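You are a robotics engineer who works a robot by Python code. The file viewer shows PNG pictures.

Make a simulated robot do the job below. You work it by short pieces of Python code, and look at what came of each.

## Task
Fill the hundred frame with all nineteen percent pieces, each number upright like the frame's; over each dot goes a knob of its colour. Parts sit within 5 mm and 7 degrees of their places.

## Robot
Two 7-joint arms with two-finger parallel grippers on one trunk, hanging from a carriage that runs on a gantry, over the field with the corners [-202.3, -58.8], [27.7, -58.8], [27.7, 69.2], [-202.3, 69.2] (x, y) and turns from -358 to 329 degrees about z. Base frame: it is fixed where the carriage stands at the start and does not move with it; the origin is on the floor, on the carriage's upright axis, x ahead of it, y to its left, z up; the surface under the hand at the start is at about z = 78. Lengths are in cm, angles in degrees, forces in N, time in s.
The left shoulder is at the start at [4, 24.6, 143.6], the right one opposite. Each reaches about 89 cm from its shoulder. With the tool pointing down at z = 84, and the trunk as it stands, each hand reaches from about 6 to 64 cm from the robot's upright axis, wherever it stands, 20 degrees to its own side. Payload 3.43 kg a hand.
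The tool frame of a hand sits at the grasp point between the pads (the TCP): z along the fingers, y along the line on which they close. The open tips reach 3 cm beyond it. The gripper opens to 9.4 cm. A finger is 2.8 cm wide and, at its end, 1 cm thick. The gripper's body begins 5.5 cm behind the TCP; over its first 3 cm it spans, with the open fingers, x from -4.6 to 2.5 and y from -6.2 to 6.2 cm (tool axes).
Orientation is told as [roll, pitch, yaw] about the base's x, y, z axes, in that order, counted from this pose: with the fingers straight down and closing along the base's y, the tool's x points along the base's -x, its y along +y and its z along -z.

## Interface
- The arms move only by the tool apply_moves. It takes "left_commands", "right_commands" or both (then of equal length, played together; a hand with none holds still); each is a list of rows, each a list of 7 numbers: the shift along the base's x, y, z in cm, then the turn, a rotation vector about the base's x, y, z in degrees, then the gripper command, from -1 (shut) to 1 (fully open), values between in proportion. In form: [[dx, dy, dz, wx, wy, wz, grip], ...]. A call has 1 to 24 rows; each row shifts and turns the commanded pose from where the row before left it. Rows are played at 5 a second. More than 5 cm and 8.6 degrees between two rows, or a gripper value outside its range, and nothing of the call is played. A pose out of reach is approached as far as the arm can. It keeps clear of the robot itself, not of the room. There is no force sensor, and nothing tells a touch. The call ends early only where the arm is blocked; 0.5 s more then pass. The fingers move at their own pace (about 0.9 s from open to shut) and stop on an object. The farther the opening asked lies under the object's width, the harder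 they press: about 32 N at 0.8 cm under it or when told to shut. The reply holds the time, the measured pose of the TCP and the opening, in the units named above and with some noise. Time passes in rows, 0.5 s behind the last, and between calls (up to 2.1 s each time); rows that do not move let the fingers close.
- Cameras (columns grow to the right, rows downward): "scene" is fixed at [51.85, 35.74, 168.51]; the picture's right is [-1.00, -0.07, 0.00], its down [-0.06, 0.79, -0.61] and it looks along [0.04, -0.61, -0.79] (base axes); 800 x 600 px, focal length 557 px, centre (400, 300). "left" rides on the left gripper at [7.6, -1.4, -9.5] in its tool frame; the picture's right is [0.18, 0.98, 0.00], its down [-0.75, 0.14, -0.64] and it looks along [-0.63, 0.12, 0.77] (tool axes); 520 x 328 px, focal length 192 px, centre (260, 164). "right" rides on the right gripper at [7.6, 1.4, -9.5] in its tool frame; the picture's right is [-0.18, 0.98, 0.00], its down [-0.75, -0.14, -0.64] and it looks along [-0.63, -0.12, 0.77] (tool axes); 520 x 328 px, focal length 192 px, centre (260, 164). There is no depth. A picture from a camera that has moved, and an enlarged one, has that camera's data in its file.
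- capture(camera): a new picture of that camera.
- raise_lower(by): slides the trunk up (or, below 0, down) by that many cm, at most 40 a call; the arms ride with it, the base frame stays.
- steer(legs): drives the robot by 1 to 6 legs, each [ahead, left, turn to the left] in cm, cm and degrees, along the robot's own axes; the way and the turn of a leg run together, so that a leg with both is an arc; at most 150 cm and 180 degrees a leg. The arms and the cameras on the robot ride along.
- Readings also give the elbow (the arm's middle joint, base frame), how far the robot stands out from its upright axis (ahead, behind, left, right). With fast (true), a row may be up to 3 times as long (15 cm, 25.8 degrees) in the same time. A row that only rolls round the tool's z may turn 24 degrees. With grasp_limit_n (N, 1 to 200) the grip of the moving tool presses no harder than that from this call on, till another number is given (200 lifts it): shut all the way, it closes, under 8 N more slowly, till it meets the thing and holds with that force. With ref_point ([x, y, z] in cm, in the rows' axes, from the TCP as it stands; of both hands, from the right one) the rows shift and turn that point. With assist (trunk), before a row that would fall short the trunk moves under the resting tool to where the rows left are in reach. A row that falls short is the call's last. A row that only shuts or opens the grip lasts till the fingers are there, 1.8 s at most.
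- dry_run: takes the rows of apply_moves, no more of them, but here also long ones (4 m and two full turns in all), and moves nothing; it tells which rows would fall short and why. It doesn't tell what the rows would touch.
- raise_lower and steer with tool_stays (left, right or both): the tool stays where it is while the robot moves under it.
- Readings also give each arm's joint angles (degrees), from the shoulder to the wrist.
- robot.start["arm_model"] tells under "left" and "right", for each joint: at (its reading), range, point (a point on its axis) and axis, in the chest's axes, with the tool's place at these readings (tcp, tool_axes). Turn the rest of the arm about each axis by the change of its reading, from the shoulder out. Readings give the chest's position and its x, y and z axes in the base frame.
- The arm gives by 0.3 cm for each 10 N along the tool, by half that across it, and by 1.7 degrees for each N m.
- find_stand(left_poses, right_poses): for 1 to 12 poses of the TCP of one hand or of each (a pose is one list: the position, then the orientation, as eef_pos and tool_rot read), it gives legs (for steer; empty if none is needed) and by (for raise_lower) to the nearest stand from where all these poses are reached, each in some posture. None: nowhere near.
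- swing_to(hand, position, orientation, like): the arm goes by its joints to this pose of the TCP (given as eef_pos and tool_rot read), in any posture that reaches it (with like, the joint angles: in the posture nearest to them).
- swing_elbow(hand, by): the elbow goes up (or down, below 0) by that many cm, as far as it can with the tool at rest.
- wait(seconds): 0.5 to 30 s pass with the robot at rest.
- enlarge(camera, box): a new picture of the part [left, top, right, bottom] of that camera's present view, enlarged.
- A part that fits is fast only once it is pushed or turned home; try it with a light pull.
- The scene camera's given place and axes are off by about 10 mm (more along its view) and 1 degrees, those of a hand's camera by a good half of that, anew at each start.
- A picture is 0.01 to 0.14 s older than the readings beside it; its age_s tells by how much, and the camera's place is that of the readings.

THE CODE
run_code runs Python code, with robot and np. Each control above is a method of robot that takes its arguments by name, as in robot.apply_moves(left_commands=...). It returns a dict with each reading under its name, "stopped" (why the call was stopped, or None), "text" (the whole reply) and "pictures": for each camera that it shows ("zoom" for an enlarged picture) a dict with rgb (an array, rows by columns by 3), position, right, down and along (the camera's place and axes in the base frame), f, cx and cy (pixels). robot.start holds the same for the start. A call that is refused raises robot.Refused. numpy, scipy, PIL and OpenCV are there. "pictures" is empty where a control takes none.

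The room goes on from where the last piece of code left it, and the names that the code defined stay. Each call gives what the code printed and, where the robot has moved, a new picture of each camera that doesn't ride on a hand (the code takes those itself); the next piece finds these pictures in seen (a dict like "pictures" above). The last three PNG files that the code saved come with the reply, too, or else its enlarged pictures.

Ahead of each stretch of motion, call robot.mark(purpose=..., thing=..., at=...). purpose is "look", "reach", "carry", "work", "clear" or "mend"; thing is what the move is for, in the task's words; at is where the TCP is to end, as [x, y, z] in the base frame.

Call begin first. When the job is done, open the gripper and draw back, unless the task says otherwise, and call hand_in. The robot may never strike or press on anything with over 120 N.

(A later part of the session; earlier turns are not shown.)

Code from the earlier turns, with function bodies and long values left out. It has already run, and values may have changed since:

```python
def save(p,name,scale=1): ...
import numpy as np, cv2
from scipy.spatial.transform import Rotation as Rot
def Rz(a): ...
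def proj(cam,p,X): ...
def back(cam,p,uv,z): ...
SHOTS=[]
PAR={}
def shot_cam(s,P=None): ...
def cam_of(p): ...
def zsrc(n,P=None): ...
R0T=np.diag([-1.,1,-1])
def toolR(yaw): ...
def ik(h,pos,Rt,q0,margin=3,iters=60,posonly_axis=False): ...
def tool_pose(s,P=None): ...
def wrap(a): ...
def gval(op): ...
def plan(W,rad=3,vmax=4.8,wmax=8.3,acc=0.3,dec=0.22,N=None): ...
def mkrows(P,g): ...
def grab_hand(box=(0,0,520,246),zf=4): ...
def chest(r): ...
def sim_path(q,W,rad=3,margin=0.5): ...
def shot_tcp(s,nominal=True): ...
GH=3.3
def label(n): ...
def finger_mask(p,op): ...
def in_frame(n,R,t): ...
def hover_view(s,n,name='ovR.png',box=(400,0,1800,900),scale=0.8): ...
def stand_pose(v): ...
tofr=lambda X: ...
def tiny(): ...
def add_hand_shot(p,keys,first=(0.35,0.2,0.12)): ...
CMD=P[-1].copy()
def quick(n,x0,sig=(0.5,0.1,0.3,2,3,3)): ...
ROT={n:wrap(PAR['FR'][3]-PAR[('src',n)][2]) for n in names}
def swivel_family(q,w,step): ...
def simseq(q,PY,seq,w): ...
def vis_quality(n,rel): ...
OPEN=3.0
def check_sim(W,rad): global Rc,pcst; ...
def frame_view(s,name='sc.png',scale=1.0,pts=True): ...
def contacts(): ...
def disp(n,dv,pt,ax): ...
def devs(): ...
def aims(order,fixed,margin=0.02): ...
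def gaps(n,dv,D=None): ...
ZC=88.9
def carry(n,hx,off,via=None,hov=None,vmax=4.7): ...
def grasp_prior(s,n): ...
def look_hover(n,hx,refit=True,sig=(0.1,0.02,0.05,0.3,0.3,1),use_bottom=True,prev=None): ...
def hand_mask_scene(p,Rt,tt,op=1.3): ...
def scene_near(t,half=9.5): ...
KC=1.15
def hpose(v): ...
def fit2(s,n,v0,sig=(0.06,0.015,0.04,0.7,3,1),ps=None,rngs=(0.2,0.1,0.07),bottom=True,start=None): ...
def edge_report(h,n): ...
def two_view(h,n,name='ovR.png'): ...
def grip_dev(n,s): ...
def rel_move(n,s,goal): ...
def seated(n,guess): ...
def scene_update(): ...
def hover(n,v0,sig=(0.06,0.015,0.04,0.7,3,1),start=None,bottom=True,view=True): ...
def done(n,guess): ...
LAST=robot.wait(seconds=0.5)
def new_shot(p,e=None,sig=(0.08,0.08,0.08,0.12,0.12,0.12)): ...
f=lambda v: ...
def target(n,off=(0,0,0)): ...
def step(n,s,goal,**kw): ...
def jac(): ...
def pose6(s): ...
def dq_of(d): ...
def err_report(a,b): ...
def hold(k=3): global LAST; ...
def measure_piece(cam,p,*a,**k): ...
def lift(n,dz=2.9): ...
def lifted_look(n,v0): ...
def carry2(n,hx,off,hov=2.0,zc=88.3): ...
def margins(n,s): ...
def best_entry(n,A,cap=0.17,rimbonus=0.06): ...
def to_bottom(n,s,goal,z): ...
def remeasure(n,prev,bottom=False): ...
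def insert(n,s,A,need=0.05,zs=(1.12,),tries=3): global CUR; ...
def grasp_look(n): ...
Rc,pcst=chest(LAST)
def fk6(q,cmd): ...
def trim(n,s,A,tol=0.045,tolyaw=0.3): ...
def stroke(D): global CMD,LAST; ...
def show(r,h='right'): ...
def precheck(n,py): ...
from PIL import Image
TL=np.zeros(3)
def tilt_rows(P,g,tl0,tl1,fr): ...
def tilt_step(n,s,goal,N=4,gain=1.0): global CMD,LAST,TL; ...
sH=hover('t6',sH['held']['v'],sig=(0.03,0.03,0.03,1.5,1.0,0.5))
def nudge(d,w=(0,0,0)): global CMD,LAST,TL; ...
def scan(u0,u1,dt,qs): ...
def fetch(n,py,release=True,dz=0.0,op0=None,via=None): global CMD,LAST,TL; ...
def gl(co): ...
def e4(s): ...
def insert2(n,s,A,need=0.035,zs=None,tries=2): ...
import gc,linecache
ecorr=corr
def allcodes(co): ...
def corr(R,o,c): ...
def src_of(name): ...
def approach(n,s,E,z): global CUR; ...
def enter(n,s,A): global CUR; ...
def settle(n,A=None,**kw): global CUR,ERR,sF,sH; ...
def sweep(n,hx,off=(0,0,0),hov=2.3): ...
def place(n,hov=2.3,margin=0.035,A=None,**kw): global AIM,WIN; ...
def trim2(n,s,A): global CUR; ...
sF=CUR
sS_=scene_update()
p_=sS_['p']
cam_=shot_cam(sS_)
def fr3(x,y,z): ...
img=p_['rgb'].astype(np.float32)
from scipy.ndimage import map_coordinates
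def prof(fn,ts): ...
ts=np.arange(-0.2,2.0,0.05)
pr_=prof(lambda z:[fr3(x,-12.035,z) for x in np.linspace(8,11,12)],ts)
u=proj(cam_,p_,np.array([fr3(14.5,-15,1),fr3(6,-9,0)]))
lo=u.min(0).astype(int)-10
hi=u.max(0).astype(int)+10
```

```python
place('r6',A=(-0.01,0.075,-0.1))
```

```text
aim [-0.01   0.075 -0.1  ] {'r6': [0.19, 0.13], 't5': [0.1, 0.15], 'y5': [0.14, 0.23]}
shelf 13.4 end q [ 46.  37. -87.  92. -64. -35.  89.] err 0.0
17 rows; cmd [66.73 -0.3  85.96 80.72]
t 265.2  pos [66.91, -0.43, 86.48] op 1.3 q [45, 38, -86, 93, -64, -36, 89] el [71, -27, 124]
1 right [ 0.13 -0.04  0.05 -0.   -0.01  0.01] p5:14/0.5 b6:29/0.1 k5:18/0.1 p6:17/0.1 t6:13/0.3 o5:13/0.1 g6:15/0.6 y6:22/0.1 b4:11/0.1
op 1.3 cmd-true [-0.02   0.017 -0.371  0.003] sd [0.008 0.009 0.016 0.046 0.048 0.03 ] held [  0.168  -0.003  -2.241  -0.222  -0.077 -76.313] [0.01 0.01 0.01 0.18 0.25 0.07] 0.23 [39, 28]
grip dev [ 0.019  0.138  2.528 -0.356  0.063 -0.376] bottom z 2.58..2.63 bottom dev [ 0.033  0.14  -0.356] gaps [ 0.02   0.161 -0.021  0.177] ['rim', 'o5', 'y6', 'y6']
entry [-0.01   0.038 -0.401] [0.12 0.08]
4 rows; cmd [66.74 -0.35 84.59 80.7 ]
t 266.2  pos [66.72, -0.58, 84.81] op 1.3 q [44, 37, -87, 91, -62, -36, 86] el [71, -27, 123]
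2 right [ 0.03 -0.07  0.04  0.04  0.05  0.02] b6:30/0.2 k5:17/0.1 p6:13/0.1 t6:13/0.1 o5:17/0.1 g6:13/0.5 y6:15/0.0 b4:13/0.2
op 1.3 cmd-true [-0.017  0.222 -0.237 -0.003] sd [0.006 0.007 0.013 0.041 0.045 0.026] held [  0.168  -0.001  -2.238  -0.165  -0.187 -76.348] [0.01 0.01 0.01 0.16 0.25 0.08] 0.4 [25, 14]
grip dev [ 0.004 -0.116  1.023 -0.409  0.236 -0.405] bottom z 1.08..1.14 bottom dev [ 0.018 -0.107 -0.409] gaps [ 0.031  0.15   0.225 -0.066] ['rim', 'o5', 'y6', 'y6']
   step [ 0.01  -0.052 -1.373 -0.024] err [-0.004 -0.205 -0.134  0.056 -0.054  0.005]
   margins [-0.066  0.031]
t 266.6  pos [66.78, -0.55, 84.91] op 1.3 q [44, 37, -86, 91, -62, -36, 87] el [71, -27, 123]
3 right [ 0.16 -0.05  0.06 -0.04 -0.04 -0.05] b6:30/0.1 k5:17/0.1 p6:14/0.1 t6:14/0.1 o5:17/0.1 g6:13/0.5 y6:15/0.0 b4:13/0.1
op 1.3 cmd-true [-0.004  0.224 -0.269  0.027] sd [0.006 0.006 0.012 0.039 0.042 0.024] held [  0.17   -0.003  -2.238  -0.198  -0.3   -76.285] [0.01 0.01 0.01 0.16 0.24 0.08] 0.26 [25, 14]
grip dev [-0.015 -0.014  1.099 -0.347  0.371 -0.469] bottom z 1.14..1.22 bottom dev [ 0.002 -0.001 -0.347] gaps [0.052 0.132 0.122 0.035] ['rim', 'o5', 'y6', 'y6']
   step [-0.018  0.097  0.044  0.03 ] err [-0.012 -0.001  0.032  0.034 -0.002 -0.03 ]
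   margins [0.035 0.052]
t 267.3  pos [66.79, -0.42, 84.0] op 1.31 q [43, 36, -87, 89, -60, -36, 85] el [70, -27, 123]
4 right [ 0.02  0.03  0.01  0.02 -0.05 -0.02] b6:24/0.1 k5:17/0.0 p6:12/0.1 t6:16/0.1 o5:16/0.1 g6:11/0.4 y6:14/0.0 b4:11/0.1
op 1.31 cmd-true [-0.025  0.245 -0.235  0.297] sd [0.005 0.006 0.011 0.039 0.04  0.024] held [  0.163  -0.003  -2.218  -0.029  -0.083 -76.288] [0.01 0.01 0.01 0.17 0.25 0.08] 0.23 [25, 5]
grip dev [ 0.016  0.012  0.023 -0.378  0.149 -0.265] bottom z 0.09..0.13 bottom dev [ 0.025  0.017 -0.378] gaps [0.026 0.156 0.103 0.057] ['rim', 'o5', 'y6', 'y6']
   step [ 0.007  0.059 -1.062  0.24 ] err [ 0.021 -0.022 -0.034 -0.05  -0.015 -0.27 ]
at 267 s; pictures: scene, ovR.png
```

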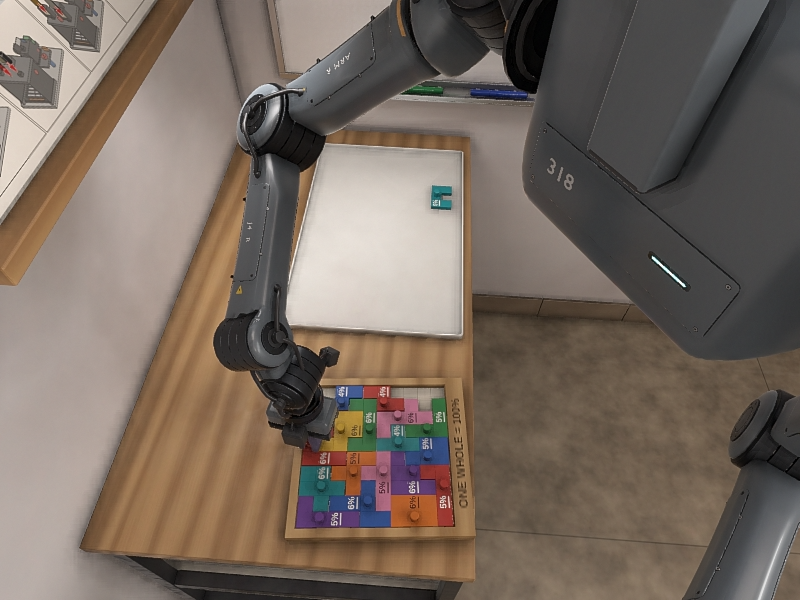

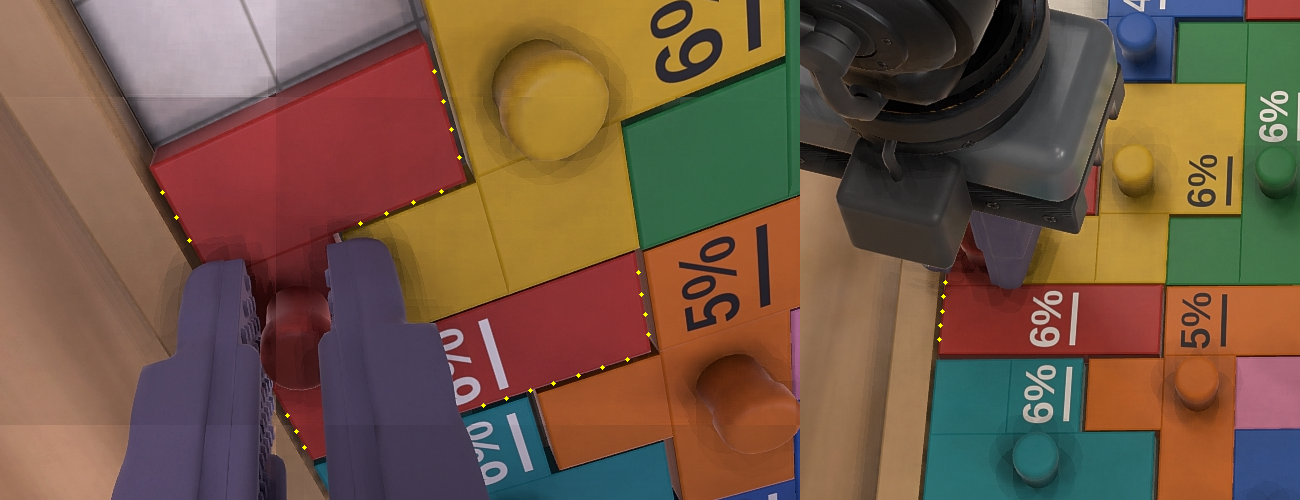

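```python
precheck('t5',77)
done('r6',sF['bdev'])
fetch('t5',77,release='r6',dz=-0.03)
sS_=scene_update(); sG=grasp_look('t5')
frame_view(sS_,scale=0.6)
```

```text
t5 pick 77 psi 81.7 shelf 14.0 q pick [  -5.   75. -122.   77.   36.   -4.   54.] q place [ 41.  47. -88.  96. -55. -35.  79.] err 0.02
shelf 14.3 end q [  -5.   75. -122.   77.   36.   -4.   54.] err 0.0
opened 2.98 1 18
cmd [ 47.8  -63.11  82.68  77.  ] [0.0, 0.0, 76.9]
t 273.8  pos [47.71, -63.33, 83.01] op 1.3 q [-4, 76, -123, 77, 36, -4, 54] el [60, -52, 133]
frame moved [0. 0. 0. 0.] | p5(0.037,0.047,0.45) b6(-0.002,0.070,0.07) k5(-0.003,0.128,0.04) o6(0.053,0.064,-0.05) p6(0.060,0.109,0.11) r5(0.095,0.043,0.01) b5(0.025,0.101,0.04) t4(-0.013,0.172,0.20) g5(-0.053,0.165,0.22) k6(-0.018,0.225,0.03) r4(0.001,0.086,0.18) t6(0.084,0.120,0.07) o5(-0.044,0.134,0.04) g6(-0.034,0.159,-0.20) y6(-0.080,0.077,-0.35) b4(0.049,-0.010,0.04) r6(0.003,0.042,-0.39)
0 scene  p5:24/0.4 b6:33/0.2 k5:44/0.4 o6:32/0.4 p6:34/0.3 r5:28/0.1 b5:22/0.1 t4:26/0.2 g5:23/0.0 k6:34/0.3 r4:29/0.4 t6:26/0.3 o5:25/0.1 g6:17/0.1 y6:26/0.1 b4:21/0.1 r6:31/0.1
op 1.3 pred [  0.19  -0.08  -2.43 -76.91] held [  0.171  -0.01   -2.366  -0.031  -0.053 -76.974] [0.01 0.01 0.02 0.21 0.16 0.09] 0.18 18 com [-0.22  0.94]
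at 274 s; pictures: scene, sc.png
```

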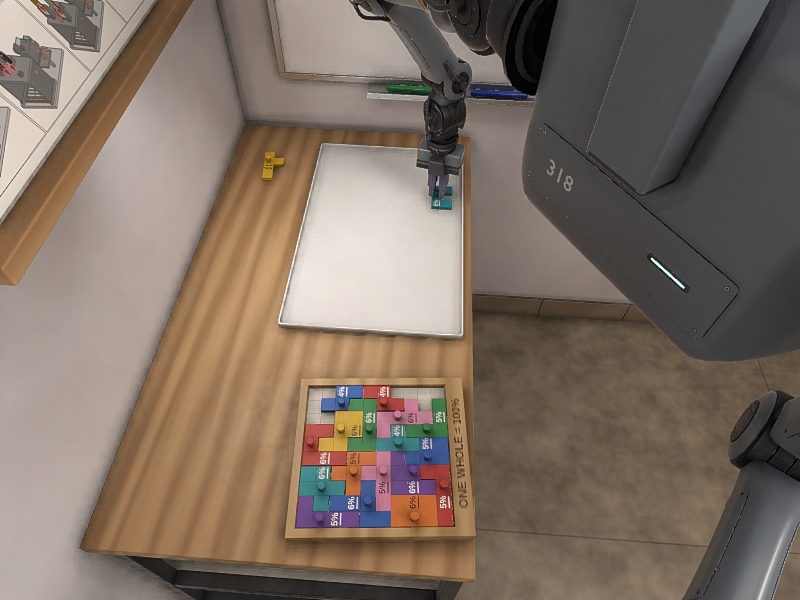

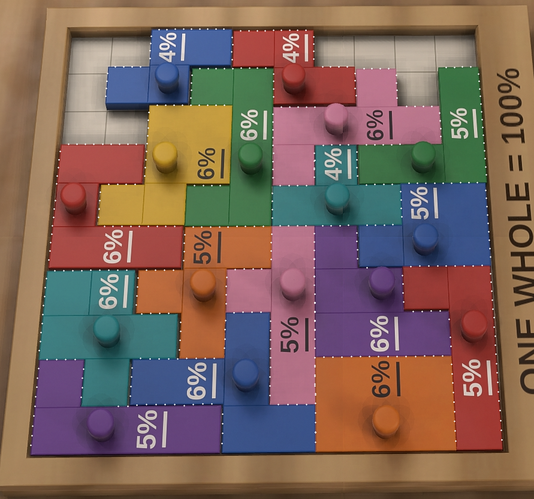

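```python
place('t5',A=(0.025,-0.005,0.0))
```

```text
aim [ 0.025 -0.005  0.   ] {'t5': [0.1, 0.15], 'y5': [0.14, 0.23]}
shelf 13.6 end q [ 41.  49. -86. 101. -59. -35.  82.] err 0.0
18 rows; cmd [67.39 -7.55 86.11 81.78]
t 277.7  pos [67.24, -7.77, 86.58] op 1.29 q [41, 50, -85, 101, -59, -35, 82] el [71, -34, 125]
1 right [ 0.08  0.02 -0.03 -0.01 -0.09  0.1 ] k5:11/0.1 p6:18/0.2 t4:15/0.1 k6:14/0.1 r4:16/0.1 o5:11/0.1 g6:24/0.4 y6:23/0.1 b4:13/0.2 r6:10/0.5 r5:10/0.2
op 1.29 cmd-true [ 0.096  0.269 -0.333  0.335] sd [0.01  0.012 0.017 0.044 0.035 0.03 ] held [  0.183  -0.003  -2.447  -2.834  -0.461 -76.479] [0.01 0.01 0.01 0.3  0.23 0.08] 0.16 [28, 20]
grip dev [-0.068 -0.171  2.433  0.203 -0.106 -2.799] bottom z 2.35..2.59 bottom dev [ 0.032 -0.174  0.203] gaps [ 0.031  0.056  0.244 -0.112] ['rim', 'b4', 'b4', 'rim']
Traceback (most recent call last):
  File "code143", line 1, in <module>
    place('t5',A=(0.025,-0.005,0.0))
    ~~~~~^^^^^^^^^^^^^^^^^^^^^^^^^^^
  File "code131", line 6, in place
    settle(n,A,**kw)
    ~~~~~~^^^^^^^^^^
  File "code129", line 18, in settle
    assert h['res']<0.45 and abs(h['v'][4])<1.6 and abs(h['v'][3])<1.3,'check the fit'
           ^^^^^^^^^^^^^^^^^^^^^^^^^^^^^^^^^^^^^^^^^^^^^^^^^^^^^^^^^^^
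AssertionError: check the fit
at 278 s; pictures: scene, ovR.png
```

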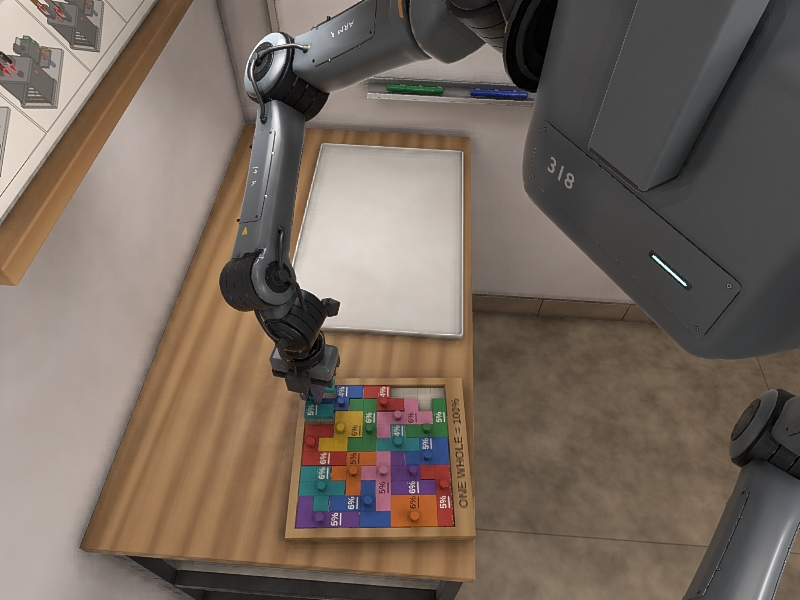

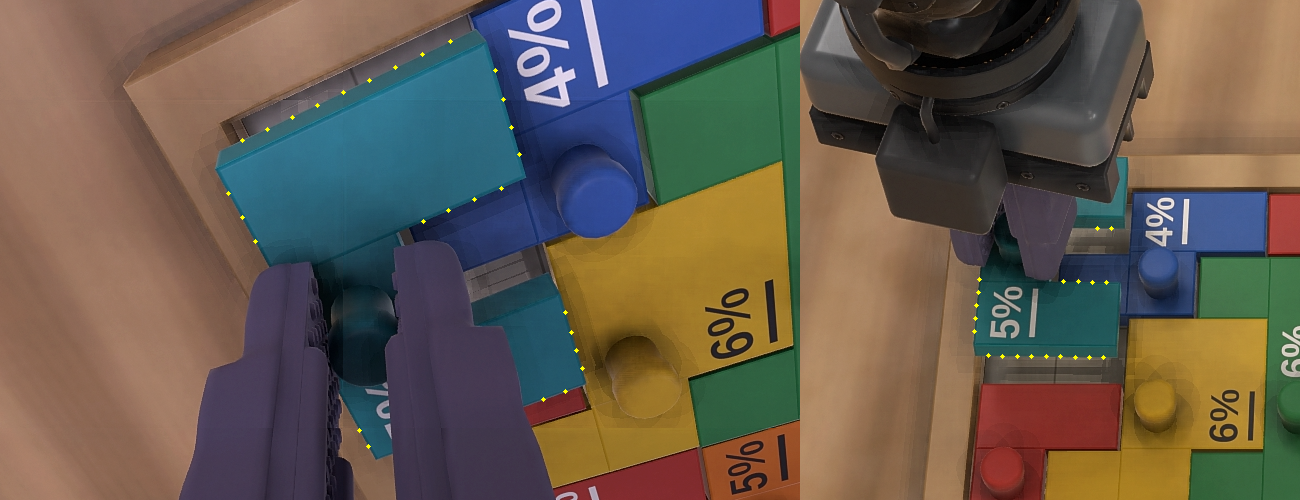

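```python
A5=np.array((0.025,-0.005,0.0)); E,m=best_entry('t5',A5); c_=ecorr(ERR); cf=Rz(-PAR['FR'][3])@np.r_[c_[:2],0]; print(E,m,c_)
tilt_step('t5',sH,(E[0]+cf[0],E[1]+cf[1],1.16+c_[2],E[2]+c_[3]),gain=1.03)
CUR=hover('t5',sH['held']['v'],sig=(0.03,0.02,0.03,0.8,0.8,0.4)); ERR.append(e4(CUR)); print(margins('t5',CUR))
```

```text
[ 0.05314641 -0.01313069 -0.        ] [0.08185359 0.07811026] [-0.01270596 -0.05647017  0.06319554 -0.2374574 ]
[[ 0.034  0.018 -0.189 -0.022  0.45  -0.069 -1.   ]
 [ 0.075  0.04  -0.416 -0.046  0.991 -0.151 -1.   ]
 [ 0.075  0.04  -0.416 -0.043  0.991 -0.151 -1.   ]
 [ 0.034  0.018 -0.189 -0.019  0.45  -0.069 -1.   ]]
t 279.0  pos [67.66, -7.64, 85.23] op 1.29 q [41, 48, -85, 97, -59, -32, 80] el [70, -33, 125]
2 right [ 0.06 -0.02 -0.03 -0.   -0.04  0.03] k5:10/0.0 o6:11/0.1 p6:19/0.1 t4:15/0.1 k6:11/0.1 r4:15/0.2 o5:12/0.1 g6:26/0.4 y6:22/0.1 b4:13/0.1 r6:13/0.3
op 1.29 cmd-true [ 0.016  0.186 -0.31  -0.034] sd [0.008 0.01  0.014 0.035 0.032 0.026] held [  0.183   0.018  -2.456  -2.939  -0.649 -76.417] [0.01 0.01 0.01 0.29 0.21 0.09] 0.38 [28, 20]
grip dev [ 0.119  0.01   1.19   0.181  0.087 -0.449] bottom z 1.25..1.30 bottom dev [0.135 0.014 0.181] gaps [-0.071  0.159  0.053  0.077] ['rim', 'b4', 'b4', 'rim']
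(np.float64(0.053369601611564677), np.float64(-0.07115039636212388))
at 279 s; pictures: scene, ovR.png
```

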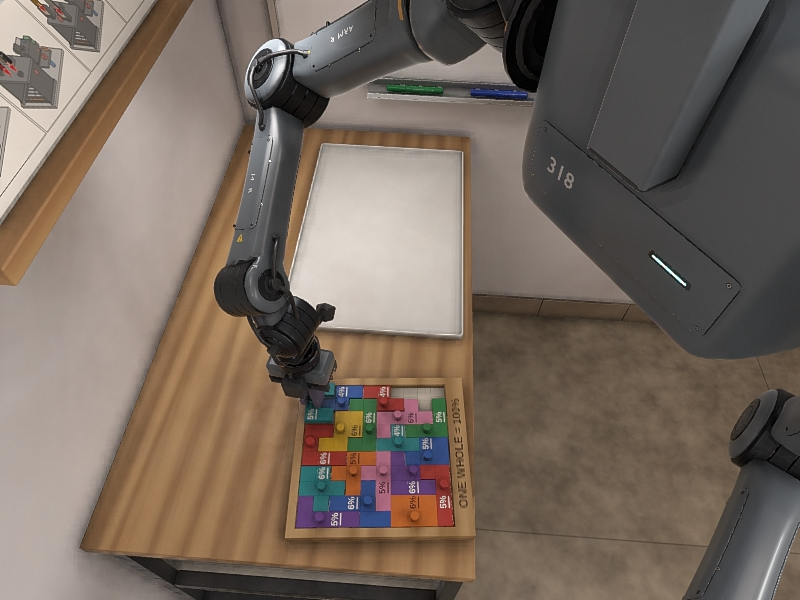

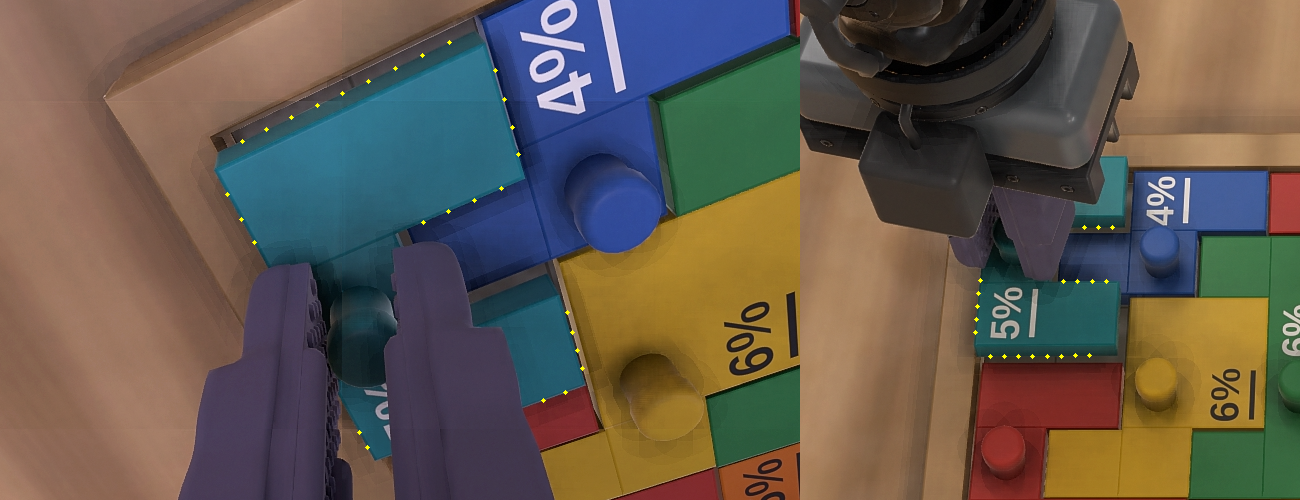

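```python
stroke([np.array([-0.07,-0.025,-0.58,0])])
CUR=remeasure('t5',CUR); ERR.append(e4(CUR))
hv=CUR['held']['v']
if CUR['bz'][1]<0.88:
    d_=np.array(rel_move('t5',CUR,(0.03,-0.005,0.03,0.1)))+ecorr(ERR)*[1,1,0.5,0]
    stroke([d_]); CUR=remeasure('t5',CUR); sF=CUR
two_view(CUR['held'],'t5')
```

```text
t 279.5  pos [67.39, -7.73, 84.65] op 1.29 q [40, 48, -85, 96, -58, -32, 79] el [70, -33, 124]
3 right [ 0.05 -0.02 -0.08 -0.03  0.01 -0.  ] p6:15/0.1 t4:15/0.1 k6:10/0.1 r4:15/0.2 o5:11/0.1 g6:23/0.5 y6:22/0.3 b4:11/0.5 r6:15/0.7
op 1.29 cmd-true [ 0.106  0.232 -0.255 -0.099] sd [0.007 0.01  0.014 0.037 0.033 0.03 ] held [  0.191   0.012  -2.447  -3.181  -0.781 -76.484] [0.01 0.01 0.01 0.21 0.26 0.09] 0.35 [19, 9]
grip dev [-0.039 -0.045  0.565  0.177  0.073 -0.698] bottom z 0.61..0.68 bottom dev [-0.014 -0.042  0.177] gaps [0.078 0.014 0.109 0.022] ['rim', 'b4', 'b4', 'rim']
   step [-0.07  -0.025 -0.58   0.   ] err [-0.09  -0.046 -0.055 -0.09   0.01   0.062]
t 280.0  pos [67.69, -7.63, 83.99] op 1.29 q [40, 47, -85, 95, -57, -32, 78] el [70, -33, 124]
4 right [ 0.11 -0.03  0.02 -0.05 -0.02  0.04] p6:15/0.1 t4:15/0.1 r4:15/0.2 o5:10/0.1 g6:22/0.5 y6:22/0.1 b4:11/0.4 r6:15/0.7
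op 1.29 cmd-true [ 0.033  0.126 -0.236 -0.152] sd [0.007 0.009 0.013 0.035 0.032 0.03 ] held [  0.186   0.015  -2.426  -3.044  -0.784 -76.447] [0.01 0.01 0.01 0.21 0.26 0.09] 0.36 [19, 9]
grip dev [ 0.079  0.076  0.032  0.188  0.185 -0.57 ] bottom z 0.08..0.15 bottom dev [0.1   0.082 0.188] gaps [-0.036  0.131 -0.014  0.146] ['rim', 'b4', 'b4', 'rim']
   step [ 0.038  0.025 -0.534 -0.077] err [ 0.073  0.106 -0.02   0.08   0.003  0.055]
at 280 s; pictures: scene, ovR.png
```

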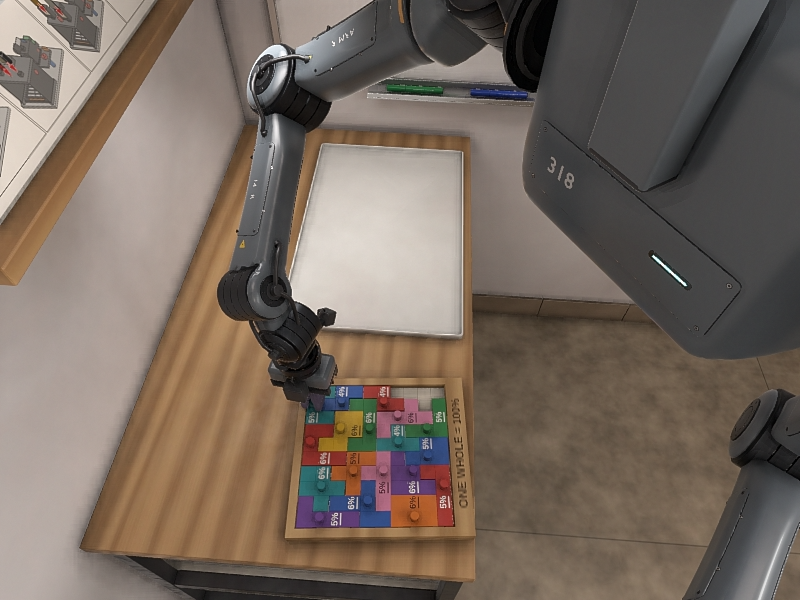

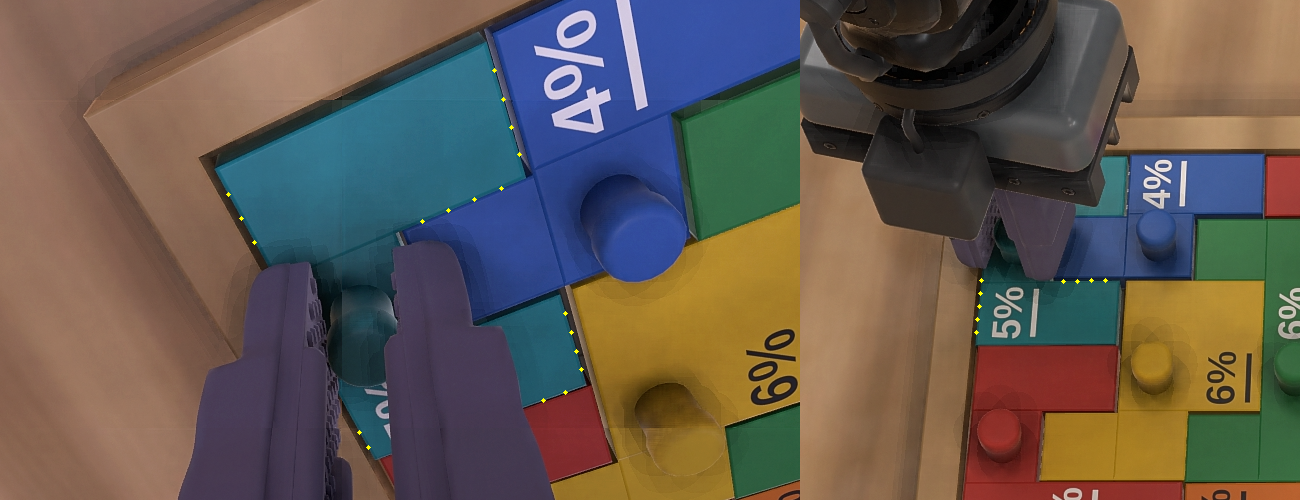

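```python
for nm in ('sim_path','chest','plan','mkrows','drows'): print(src_of(nm))
AM=robot.start['arm_model']['right']; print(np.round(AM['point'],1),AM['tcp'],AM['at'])
print(PAR[('src','y5')],target('y5'),CMD,TL,LAST['chest position'],LAST['right_joint angles'])
print(robot.find_stand(right_poses=[[89.3,-73,82.2,0,0,-115],[89.3,-73,87,0,0,-115]])['text'])
print(robot.find_stand(right_poses=[[89.3,-73,82.2,0,0,128],[89.3,-73,87,0,0,128]])['text'])
z_=robot.enlarge(camera='scene',box=[200,60,400,210])['pictures']['zoom']['rgb']; Image.fromarray(z_).save('z1.png')
```

```text
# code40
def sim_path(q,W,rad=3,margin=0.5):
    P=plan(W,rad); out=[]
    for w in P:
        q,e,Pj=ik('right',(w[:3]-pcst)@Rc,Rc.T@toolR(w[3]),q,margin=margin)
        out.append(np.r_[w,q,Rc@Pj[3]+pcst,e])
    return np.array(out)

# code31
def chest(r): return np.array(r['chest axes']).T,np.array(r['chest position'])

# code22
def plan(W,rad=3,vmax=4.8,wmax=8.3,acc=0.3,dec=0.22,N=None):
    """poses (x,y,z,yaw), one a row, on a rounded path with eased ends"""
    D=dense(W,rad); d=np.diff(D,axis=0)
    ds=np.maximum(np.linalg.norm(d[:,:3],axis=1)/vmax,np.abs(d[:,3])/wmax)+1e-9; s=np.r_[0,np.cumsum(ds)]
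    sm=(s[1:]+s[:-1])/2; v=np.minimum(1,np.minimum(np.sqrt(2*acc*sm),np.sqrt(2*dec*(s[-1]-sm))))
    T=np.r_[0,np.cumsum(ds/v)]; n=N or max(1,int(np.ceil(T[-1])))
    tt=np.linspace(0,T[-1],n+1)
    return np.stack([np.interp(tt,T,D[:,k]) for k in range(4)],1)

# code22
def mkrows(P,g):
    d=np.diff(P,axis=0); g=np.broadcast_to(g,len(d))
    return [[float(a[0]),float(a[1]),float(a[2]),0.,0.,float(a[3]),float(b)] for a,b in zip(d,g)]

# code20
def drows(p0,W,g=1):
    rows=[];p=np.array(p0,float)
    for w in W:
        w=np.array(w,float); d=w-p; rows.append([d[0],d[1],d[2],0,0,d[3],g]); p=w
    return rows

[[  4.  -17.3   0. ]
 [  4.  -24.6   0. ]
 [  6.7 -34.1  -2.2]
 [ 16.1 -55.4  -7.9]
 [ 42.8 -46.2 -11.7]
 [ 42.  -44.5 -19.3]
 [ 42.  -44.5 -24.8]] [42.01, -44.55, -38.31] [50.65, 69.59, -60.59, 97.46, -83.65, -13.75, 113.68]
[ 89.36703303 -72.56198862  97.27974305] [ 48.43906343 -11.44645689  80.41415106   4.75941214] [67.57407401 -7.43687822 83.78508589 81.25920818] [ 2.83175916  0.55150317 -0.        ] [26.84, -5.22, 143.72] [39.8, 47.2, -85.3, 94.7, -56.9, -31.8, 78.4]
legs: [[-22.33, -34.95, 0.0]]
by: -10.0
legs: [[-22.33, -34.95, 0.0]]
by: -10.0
at 280 s; pictures: scene, z1.png
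```

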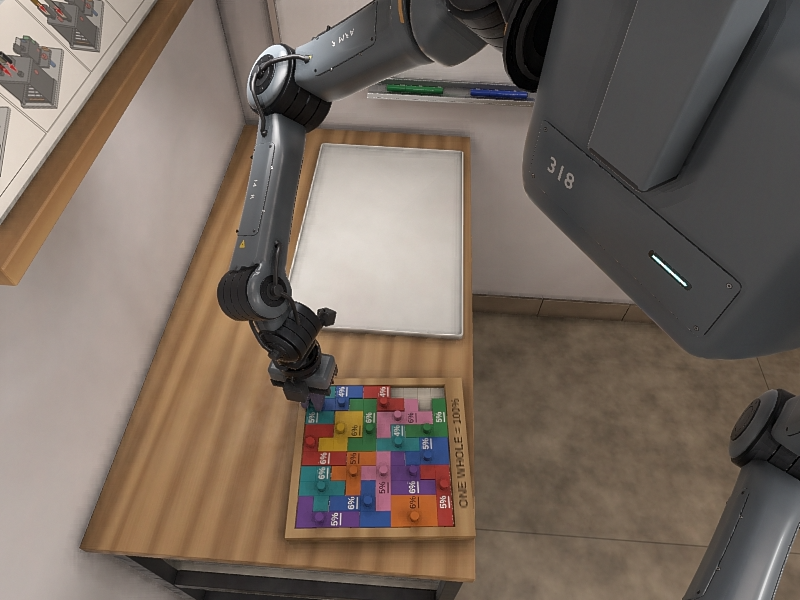

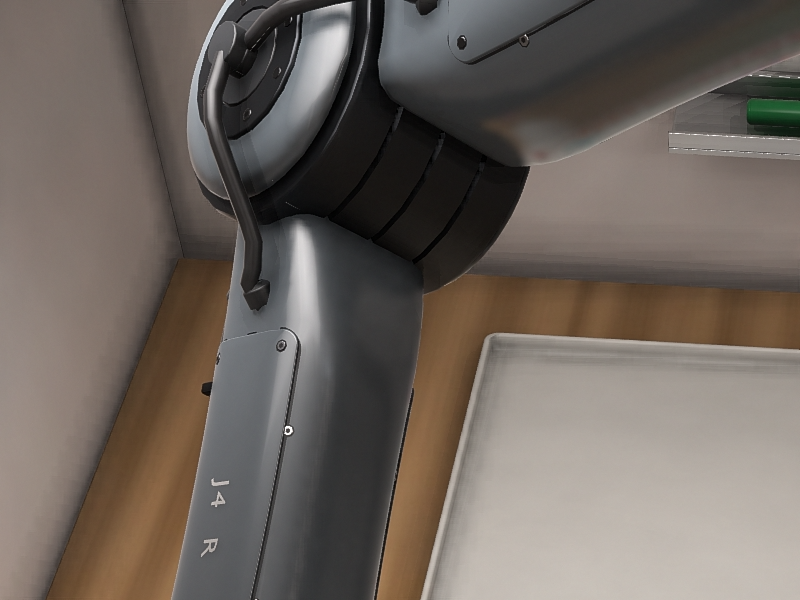

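```python
print(src_of('ik'))
def sim_y5(py,drop,MID,show_=False):
    global Rc,pcst
    Rc,pc0=chest(LAST); pcst=pc0.copy(); q=np.array(LAST['right_joint angles']); x=PAR[('src','y5')]
    ym=CMD[3]+(py-CMD[3])*MID[3]; M=np.r_[MID[:3],ym]
    o1=sim_path(q,[CMD,np.r_[CMD[:2],87.4,CMD[3]],M],[(2.2,6)]); q=o1[-1,4:11]; L=[]
    for dz in np.linspace(0,drop,14)[1:]:
        pcst=pc0-[0,0,dz]; q,e,Pj=ik('right',(M[:3]-pcst)@Rc,Rc.T@toolR(M[3]),q,margin=0.5); L.append(np.r_[M,q,Rc@Pj[3]+pcst,e])
    L=np.array(L)
    o2=sim_path(q,[M,np.r_[x[:2],87,py],np.r_[x[:2],82.2,py]],[(6,2.4)]); q=o2[-1,4:11]
    psi=py+ROT['y5']; M2=np.r_[MID[:2],ZC,py+ROT['y5']*0.4]
    o3=sim_path(q,[o2[-1,:4],np.r_[x[:2],ZC,py],M2],[(3.8,7)]); q=o3[-1,4:11]; U=[]
    for dz in np.linspace(drop,0,14)[1:]:
        pcst=pc0-[0,0,dz]; q,e,Pj=ik('right',(M2[:3]-pcst)@Rc,Rc.T@toolR(M2[3]),q,margin=0.5); U.append(np.r_[M2,q,Rc@Pj[3]+pcst,e])
    U=np.array(U); T=target('y5')
    o4=sim_path(q,[M2,np.r_[T[:2],ZC,psi],np.r_[T[:2],83.7,psi]],[(5,2)])
    al=np.vstack([o1,L,o2,o3,U,o4]); sh_=np.hypot(78-np.minimum(al[:,11],78),141-al[:,13]).min()
    print('py',py,'drop',drop,'err',np.round([a_[:,14].max() for a_ in (o1,L,o2,o3,U,o4)],2),'shelf',round(sh_,1),'q low',np.round(L[-1,4:11]),'q pick',np.round(o2[-1,4:11]),'q place',np.round(o4[-1,4:11]),'elbow zmin',round(al[:,13].min()))
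    if show_: print(np.round(al,1))
    pcst=pc0
for py in (128,243):
    for drop in (16,20,24,28,32,36): sim_y5(py,drop,(76,-42,87.4,0.55))
```

```text
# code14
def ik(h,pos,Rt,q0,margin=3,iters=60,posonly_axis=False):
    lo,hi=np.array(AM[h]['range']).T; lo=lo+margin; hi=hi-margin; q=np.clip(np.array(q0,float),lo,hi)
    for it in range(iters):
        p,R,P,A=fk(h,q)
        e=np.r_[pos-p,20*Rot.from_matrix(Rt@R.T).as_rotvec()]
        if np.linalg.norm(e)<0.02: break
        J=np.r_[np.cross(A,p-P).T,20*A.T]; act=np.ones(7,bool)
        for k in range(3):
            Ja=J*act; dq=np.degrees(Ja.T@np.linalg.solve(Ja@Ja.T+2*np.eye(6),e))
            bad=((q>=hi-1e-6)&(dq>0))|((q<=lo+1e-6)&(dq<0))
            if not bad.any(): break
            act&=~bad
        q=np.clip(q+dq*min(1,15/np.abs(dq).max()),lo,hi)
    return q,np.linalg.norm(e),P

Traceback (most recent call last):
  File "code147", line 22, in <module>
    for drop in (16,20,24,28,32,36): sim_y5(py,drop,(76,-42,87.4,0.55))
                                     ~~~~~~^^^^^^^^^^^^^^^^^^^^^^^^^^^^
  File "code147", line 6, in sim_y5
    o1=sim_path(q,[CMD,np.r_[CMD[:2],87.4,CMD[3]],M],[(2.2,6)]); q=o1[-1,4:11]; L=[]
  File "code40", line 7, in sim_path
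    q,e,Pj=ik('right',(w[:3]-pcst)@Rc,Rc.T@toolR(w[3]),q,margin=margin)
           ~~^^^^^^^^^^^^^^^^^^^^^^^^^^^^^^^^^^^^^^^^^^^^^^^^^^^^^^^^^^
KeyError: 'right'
at 280 s; pictures: none, as the robot has not moved
```

```python
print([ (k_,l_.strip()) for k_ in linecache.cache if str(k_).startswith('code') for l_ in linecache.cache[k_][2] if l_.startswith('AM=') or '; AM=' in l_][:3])
AM=robot.start['arm_model']
for py in (128,243):
    for drop in (16,20,24,28,32,36): sim_y5(py,drop,(76,-42,87.4,0.55))
```

```text
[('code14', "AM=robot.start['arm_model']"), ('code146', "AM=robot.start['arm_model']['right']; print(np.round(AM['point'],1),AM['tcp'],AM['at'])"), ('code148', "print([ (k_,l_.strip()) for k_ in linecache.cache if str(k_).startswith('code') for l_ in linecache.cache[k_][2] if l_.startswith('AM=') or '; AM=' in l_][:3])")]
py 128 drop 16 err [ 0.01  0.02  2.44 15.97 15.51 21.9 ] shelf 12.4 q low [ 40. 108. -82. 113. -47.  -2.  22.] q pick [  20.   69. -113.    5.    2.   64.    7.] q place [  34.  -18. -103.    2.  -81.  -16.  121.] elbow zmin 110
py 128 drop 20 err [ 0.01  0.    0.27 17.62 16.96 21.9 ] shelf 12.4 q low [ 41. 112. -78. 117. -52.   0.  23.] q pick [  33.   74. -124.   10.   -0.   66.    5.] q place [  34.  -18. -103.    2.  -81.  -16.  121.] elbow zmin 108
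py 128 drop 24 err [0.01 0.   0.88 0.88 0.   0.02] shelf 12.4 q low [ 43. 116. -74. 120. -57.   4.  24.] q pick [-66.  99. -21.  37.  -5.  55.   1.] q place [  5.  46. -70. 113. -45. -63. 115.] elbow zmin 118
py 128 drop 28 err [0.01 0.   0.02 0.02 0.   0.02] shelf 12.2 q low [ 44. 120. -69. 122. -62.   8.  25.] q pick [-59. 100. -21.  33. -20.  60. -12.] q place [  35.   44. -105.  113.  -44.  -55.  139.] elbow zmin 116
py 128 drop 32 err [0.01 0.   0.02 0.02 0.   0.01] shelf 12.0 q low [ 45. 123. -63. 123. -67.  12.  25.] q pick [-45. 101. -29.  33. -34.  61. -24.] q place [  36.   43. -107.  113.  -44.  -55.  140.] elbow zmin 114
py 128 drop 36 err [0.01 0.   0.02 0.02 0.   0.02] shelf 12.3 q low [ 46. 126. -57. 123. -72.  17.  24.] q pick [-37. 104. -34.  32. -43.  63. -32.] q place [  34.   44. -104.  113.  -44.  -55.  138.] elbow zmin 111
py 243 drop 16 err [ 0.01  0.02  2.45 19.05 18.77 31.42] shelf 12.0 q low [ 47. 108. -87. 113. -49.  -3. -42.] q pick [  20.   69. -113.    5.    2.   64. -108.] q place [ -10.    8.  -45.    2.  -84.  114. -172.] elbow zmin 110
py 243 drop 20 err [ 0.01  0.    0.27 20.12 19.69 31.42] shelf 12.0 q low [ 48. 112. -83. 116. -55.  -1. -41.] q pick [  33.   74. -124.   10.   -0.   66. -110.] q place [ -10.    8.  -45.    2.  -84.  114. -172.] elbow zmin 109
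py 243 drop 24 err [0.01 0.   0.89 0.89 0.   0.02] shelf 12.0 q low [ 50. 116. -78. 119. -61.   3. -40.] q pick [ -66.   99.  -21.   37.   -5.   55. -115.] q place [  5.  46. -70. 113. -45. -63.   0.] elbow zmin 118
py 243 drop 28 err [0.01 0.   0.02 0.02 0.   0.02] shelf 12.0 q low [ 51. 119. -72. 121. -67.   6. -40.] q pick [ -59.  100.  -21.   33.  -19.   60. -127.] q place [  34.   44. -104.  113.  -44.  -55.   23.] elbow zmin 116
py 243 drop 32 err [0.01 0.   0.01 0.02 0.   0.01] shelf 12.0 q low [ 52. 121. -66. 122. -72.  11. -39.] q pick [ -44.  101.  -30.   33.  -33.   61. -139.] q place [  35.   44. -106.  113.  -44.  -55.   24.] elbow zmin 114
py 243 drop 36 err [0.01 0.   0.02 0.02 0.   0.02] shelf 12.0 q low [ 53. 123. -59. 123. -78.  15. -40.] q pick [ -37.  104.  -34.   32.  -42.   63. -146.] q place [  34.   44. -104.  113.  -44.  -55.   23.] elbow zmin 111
at 280 s; pictures: none, as the robot has not moved
```

```python
pl_=robot.capture(camera='left')['pictures']['left']; Image.fromarray(pl_['rgb']).resize((1040,656),Image.LANCZOS).save('z1.png')
print(pl_['position'],pl_['along'],pl_['right'],pl_['down'])
ps_=robot.capture(camera='scene')['pictures']['scene']; ps_['cam']='scene'; cs_=cam_of(ps_)
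print(np.round(back(cs_,ps_,np.array([[82,548],[245,124.5],[160,345],[472,137],[474,580]],float),78.01),1))
sim_y5(245,30,(76,-42,87.4,0.55),show_=True)
```

```text
[ 26.62  31.63 101.76] [ 0.1726  0.6195 -0.7658] [-0.9626  0.2708  0.0021] [0.2086 0.7368 0.6431]
[[ 98.9  17.7  78. ]
 [ 99.2 -88.   78. ]
 [ 99.  -18.7  78. ]
 [ 39.1 -88.   78. ]
 [ 39.7  17.8  78. ]]
py 245 drop 30 err [0.01 0.   0.02 0.01 0.   0.02] shelf 11.9 q low [ 52. 120. -69. 122. -69.   8. -41.] q pick [ -50.  101.  -26.   33.  -27.   61. -136.] q place [  35.   44. -106.  113.  -44.  -55.   22.] elbow zmin 115
[[ 67.6  -7.4  83.8 ... -33.1 124.2   0. ]
 [ 67.6  -7.4  84.7 ... -33.4 124.6   0. ]
 [ 67.8  -8.3  86.5 ... -34.5 125.7   0. ]
 ...
 [ 48.4 -11.4  85.8 ... -33.4 121.9   0. ]
 [ 48.4 -11.4  84.3 ... -33.2 121.6   0. ]
 [ 48.4 -11.4  83.7 ... -33.1 121.4   0. ]]
at 280 s; pictures: z1.png
```

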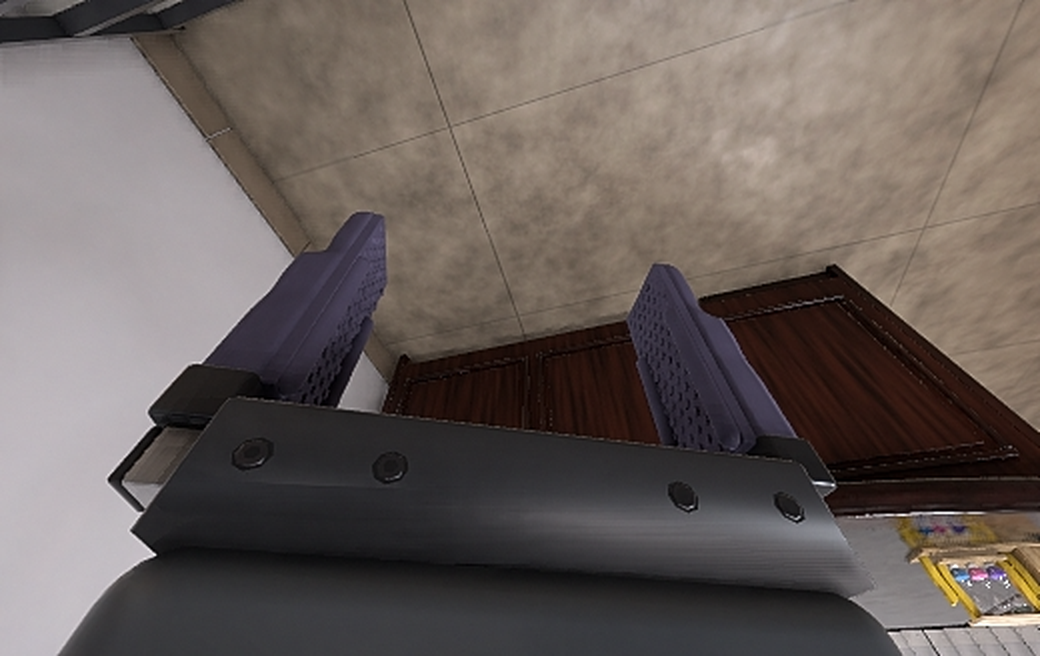

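```python
done('t5',[0.07,0.07,0.15])
x5=PAR[('src','y5')]; TG=np.array([x5[0]+0.03,x5[1]+0.05,zsrc('y5')+GH-0.05]); PY5=245.
MIDP=np.array([76,-42,87.4,171.]); W_=[np.r_[CMD[:2],87.4,CMD[3]],MIDP]; rad_=[(2.2,6)]
d_,o_=check_sim(W_,rad_); print('shelf',d_); assert d_>9.5
P_=plan([CMD]+W_,rad_,vmax=4.93,wmax=8.4,acc=0.45,dec=0.4); k_=len(P_)-1
rows_=tilt_rows(P_,np.full(k_,gval(OPEN)),TL,np.zeros(3),np.clip((np.arange(1,k_+1)-2)/8,0,1))
assert 'every row' in robot.dry_run(right_commands=rows_)['text']
robot.mark(purpose='clear',thing=label('t5'),at=[float(CMD[0]),float(CMD[1]),87.4])
LAST=robot.apply_moves(right_commands=[[0,0,0,0,0,0,gval(OPEN)]]); print(LAST['right_opening'])
robot.mark(purpose='reach',thing=label('y5'),at=[float(v_) for v_ in TG])
LAST=robot.apply_moves(right_commands=rows_); assert not LAST['stopped'],LAST['text']
CMD=P_[-1].copy(); TL=np.zeros(3); show(LAST); before=np.array(LAST['right_eef_pos'])
LAST=robot.raise_lower(by=-30,tool_stays='right'); print(LAST['text'])
tiny()
```

```text
shelf 11.950348997871961
2.98
t 284.1  pos [75.87, -42.24, 87.61] op 2.98 q [35, 87, -96, 92, -29, -4, -44] el [65, -50, 139]
clock: 289.1
left_eef_pos: [28.43, 39.19, 62.16]
left_tool_rot: [0.1, 0.1, 63.7]
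left_opening: 9.39
left_joint angles: [-23.7, -8.3, 20.5, 119.2, 11.8, -94.4, -3.8]
left_elbow: [9.52, 8.14, 81.62]
right_eef_pos: [76.04, -42.18, 87.65]
right_tool_rot: [-0.2, -0.1, 170.6]
right_opening: 2.98
right_joint angles: [51.5, 120.4, -68.6, 121.5, -69.5, 9.3, -40.5]
right_elbow: [51.92, -54.9, 123.59]
trunk travel left (down, up): [-28.9, 49.2]
robot x, y, heading: [26.74, -5.22, 33.6]
stands out: [31.4, 14.1, 42.0, 67.1]
chest position: [26.82, -5.18, 113.65]
chest axes: [[0.8309, 0.5564, 0.0], [-0.5564, 0.8309, 0.0], [0.0, 0.0, 1.0]]
at 289 s; pictures: scene, tiny.png
```

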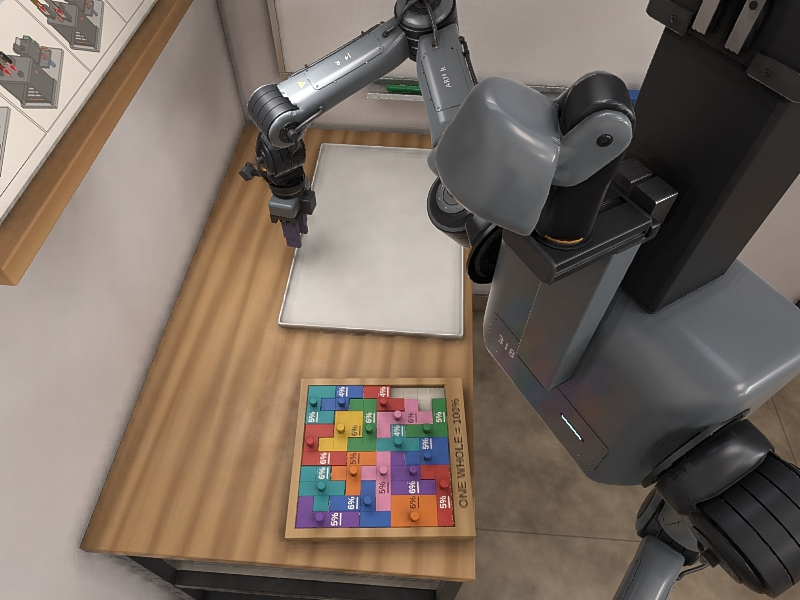

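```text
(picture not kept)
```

```python
sS_=scene_update()
CMD=CMD+np.r_[(np.array(LAST['right_eef_pos'])-before)*0.7,-0.2]
W_=[np.r_[TG[:2],87.0,PY5],np.r_[TG[:2],TG[2]+2.2,PY5]]; rad_=[(6,2.2)]
d_,o_=check_sim(W_,rad_); print(np.round(o_[:,4:15],0))
P_=plan([CMD]+W_,rad_,vmax=4.2,wmax=8.0,acc=0.35,dec=0.22); rows_=mkrows(P_,gval(OPEN))
dr=robot.dry_run(right_commands=rows_+[[0,0,-2.2,0,0,0,gval(OPEN)]])['text']; print(dr); assert 'every row' in dr
LAST=robot.apply_moves(right_commands=rows_); print(LAST['text']); assert not LAST['stopped']
CMD=P_[-1].copy()
def free_look(n):
    p=grab_hand(); x=PAR[('src',n)]; fm=finger_mask(p,LAST['right_opening']); p['mask']=fm
    s=new_shot(p); s['fm']=fm; s['cmd']=CMD.copy(); Rt,tt=tool_pose(s); Ru=Rt@R0T; tr=shot_tcp(s,False); SHOTS.pop()
    tt=(tt+np.array(LAST['right_eef_pos']))/2
    v0=np.r_[(np.r_[x[:2],zsrc(n)+KC]-tt)@Ru,0,0,wrap(x[2]-tr[5])]
    v0[3:5]=np.degrees(Rot.from_matrix(Ru.T@Rz(tr[5])).as_rotvec())[:2]
    h=fit2(s,n,v0,sig=(0.4,0.4,0.12,0.15,0.15,1.5),rngs=(0.5,0.3,0.15,0.08),bottom=True); s['held']=h; s['Ru']=Ru
    print('pred',np.round(v0,2),'seen',np.round(h['v'],3),np.round(h['sd'],2),round(h['res'],2),len(h['m']['idx'])); return s
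sY=free_look('y5'); edge_report(sY['held'],'y5')
img_=sY['p']['rgb'].copy()
for u_ in sY['held']['m']['uv']: cv2.circle(img_,(int(u_[0]),int(u_[1])),3,(255,0,255),-1)
save(dict(rgb=img_[0:900,400:1800]),'ovR.png',0.7)
```

```text
frame moved [0. 0. 0. 0.] | p5(0.035,0.051,0.46) b6(-0.002,0.070,0.07) k5(-0.003,0.128,0.03) o6(0.053,0.064,-0.04) p6(0.059,0.109,0.12) r5(0.091,0.043,-0.02) b5(0.025,0.101,0.03) t4(-0.012,0.171,0.20) g5(-0.052,0.165,0.22) k6(-0.017,0.225,0.02) r4(0.002,0.086,0.21) t6(0.087,0.127,-0.10) o5(-0.044,0.134,0.04) g6(-0.040,0.157,-0.14) y6(-0.079,0.077,-0.35) b4(0.029,-0.024,-0.35) r6(0.002,0.024,-0.52) t5(0.067,-0.010,-0.25)
0 scene  p5:24/0.5 b6:33/0.2 k5:43/0.4 o6:32/0.4 p6:35/0.4 r5:28/0.2 b5:22/0.1 t4:27/0.3 g5:23/0.0 k6:33/0.3 r4:29/0.3 t6:24/0.2 o5:25/0.1 g6:17/0.1 y6:25/0.1 b4:21/0.4 r6:31/0.3 t5:26/0.1
[[  51.  120.  -68.  122.  -69.    9.  -40.   52.  -55.  124.    0.]
 [  51.  120.  -69.  120.  -69.    9.  -43.   52.  -55.  124.    0.]
 [  50.  120.  -69.  117.  -68.   10.  -50.   52.  -55.  124.    0.]
 [  49.  120.  -70.  112.  -67.   12.  -61.   52.  -55.  124.    0.]
 [  47.  120.  -70.  105.  -66.   14.  -75.   53.  -54.  124.    0.]
 [  44.  118.  -70.   97.  -65.   17.  -89.   54.  -54.  124.    0.]
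 [  41.  116.  -70.   89.  -65.   20. -103.   55.  -54.  124.    0.]
 [  36.  114.  -68.   79.  -64.   24. -117.   57.  -53.  123.    0.]
 [  29.  110.  -64.   67.  -65.   29. -131.   60.  -52.  122.    0.]
 [  16.  105.  -55.   52.  -67.   34. -148.   62.  -51.  120.    0.]
 [ -14.  102.  -38.   40.  -61.   47. -155.   66.  -49.  118.    0.]
 [ -33.  103.  -33.   35.  -46.   58. -149.   67.  -48.  117.    0.]
 [ -42.  102.  -31.   33.  -36.   62. -143.   67.  -48.  116.    0.]
 [ -44.  102.  -30.   33.  -34.   61. -141.   67.  -48.  116.    0.]]
every row is in reach
clock: 292.3
left_eef_pos: [28.44, 39.2, 62.13]
left_tool_rot: [0.1, 0.1, 63.7]
left_opening: 9.39
left_joint angles: [-23.7, -8.2, 20.5, 119.4, 11.8, -94.6, -3.8]
left_elbow: [9.49, 8.54, 81.38]
right_eef_pos: [89.13, -72.71, 84.55]
right_tool_rot: [-0.2, -0.1, -115.2]
right_opening: 2.98
right_joint angles: [-41.3, 101.9, -33.3, 33.5, -32.7, 62.1, -140.3]
right_elbow: [66.66, -48.54, 115.75]
right joints allow a turn about the tool's z of: [320.0, -100.0]
trunk travel left (down, up): [-28.9, 49.2]
robot x, y, heading: [26.74, -5.22, 33.6]
stands out: [31.4, 14.1, 42.0, 96.3]
chest position: [26.9, -5.08, 113.64]
chest axes: [[0.8309, 0.5564, 0.0], [-0.5564, 0.8309, 0.0], [0.0, 0.0, 1.0]]
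pred [  -0.17    0.18   -4.46    0.18   -0.11 -147.72] seen [  -0.146    0.095   -4.79     0.078   -0.822 -146.811] [0.01 0.01 0.02 0.15 0.14 0.08] 3.08 36
    right (-1,0|0.5|t)4:-0.061 (0,-1|0.5|b)15:0.045 (0,1|0.5|t)11:0.083 (1,0|0.5|b)2:0.019 (1,0|2.5|t)4:-0.047
at 292 s; pictures: scene, ovR.png
```

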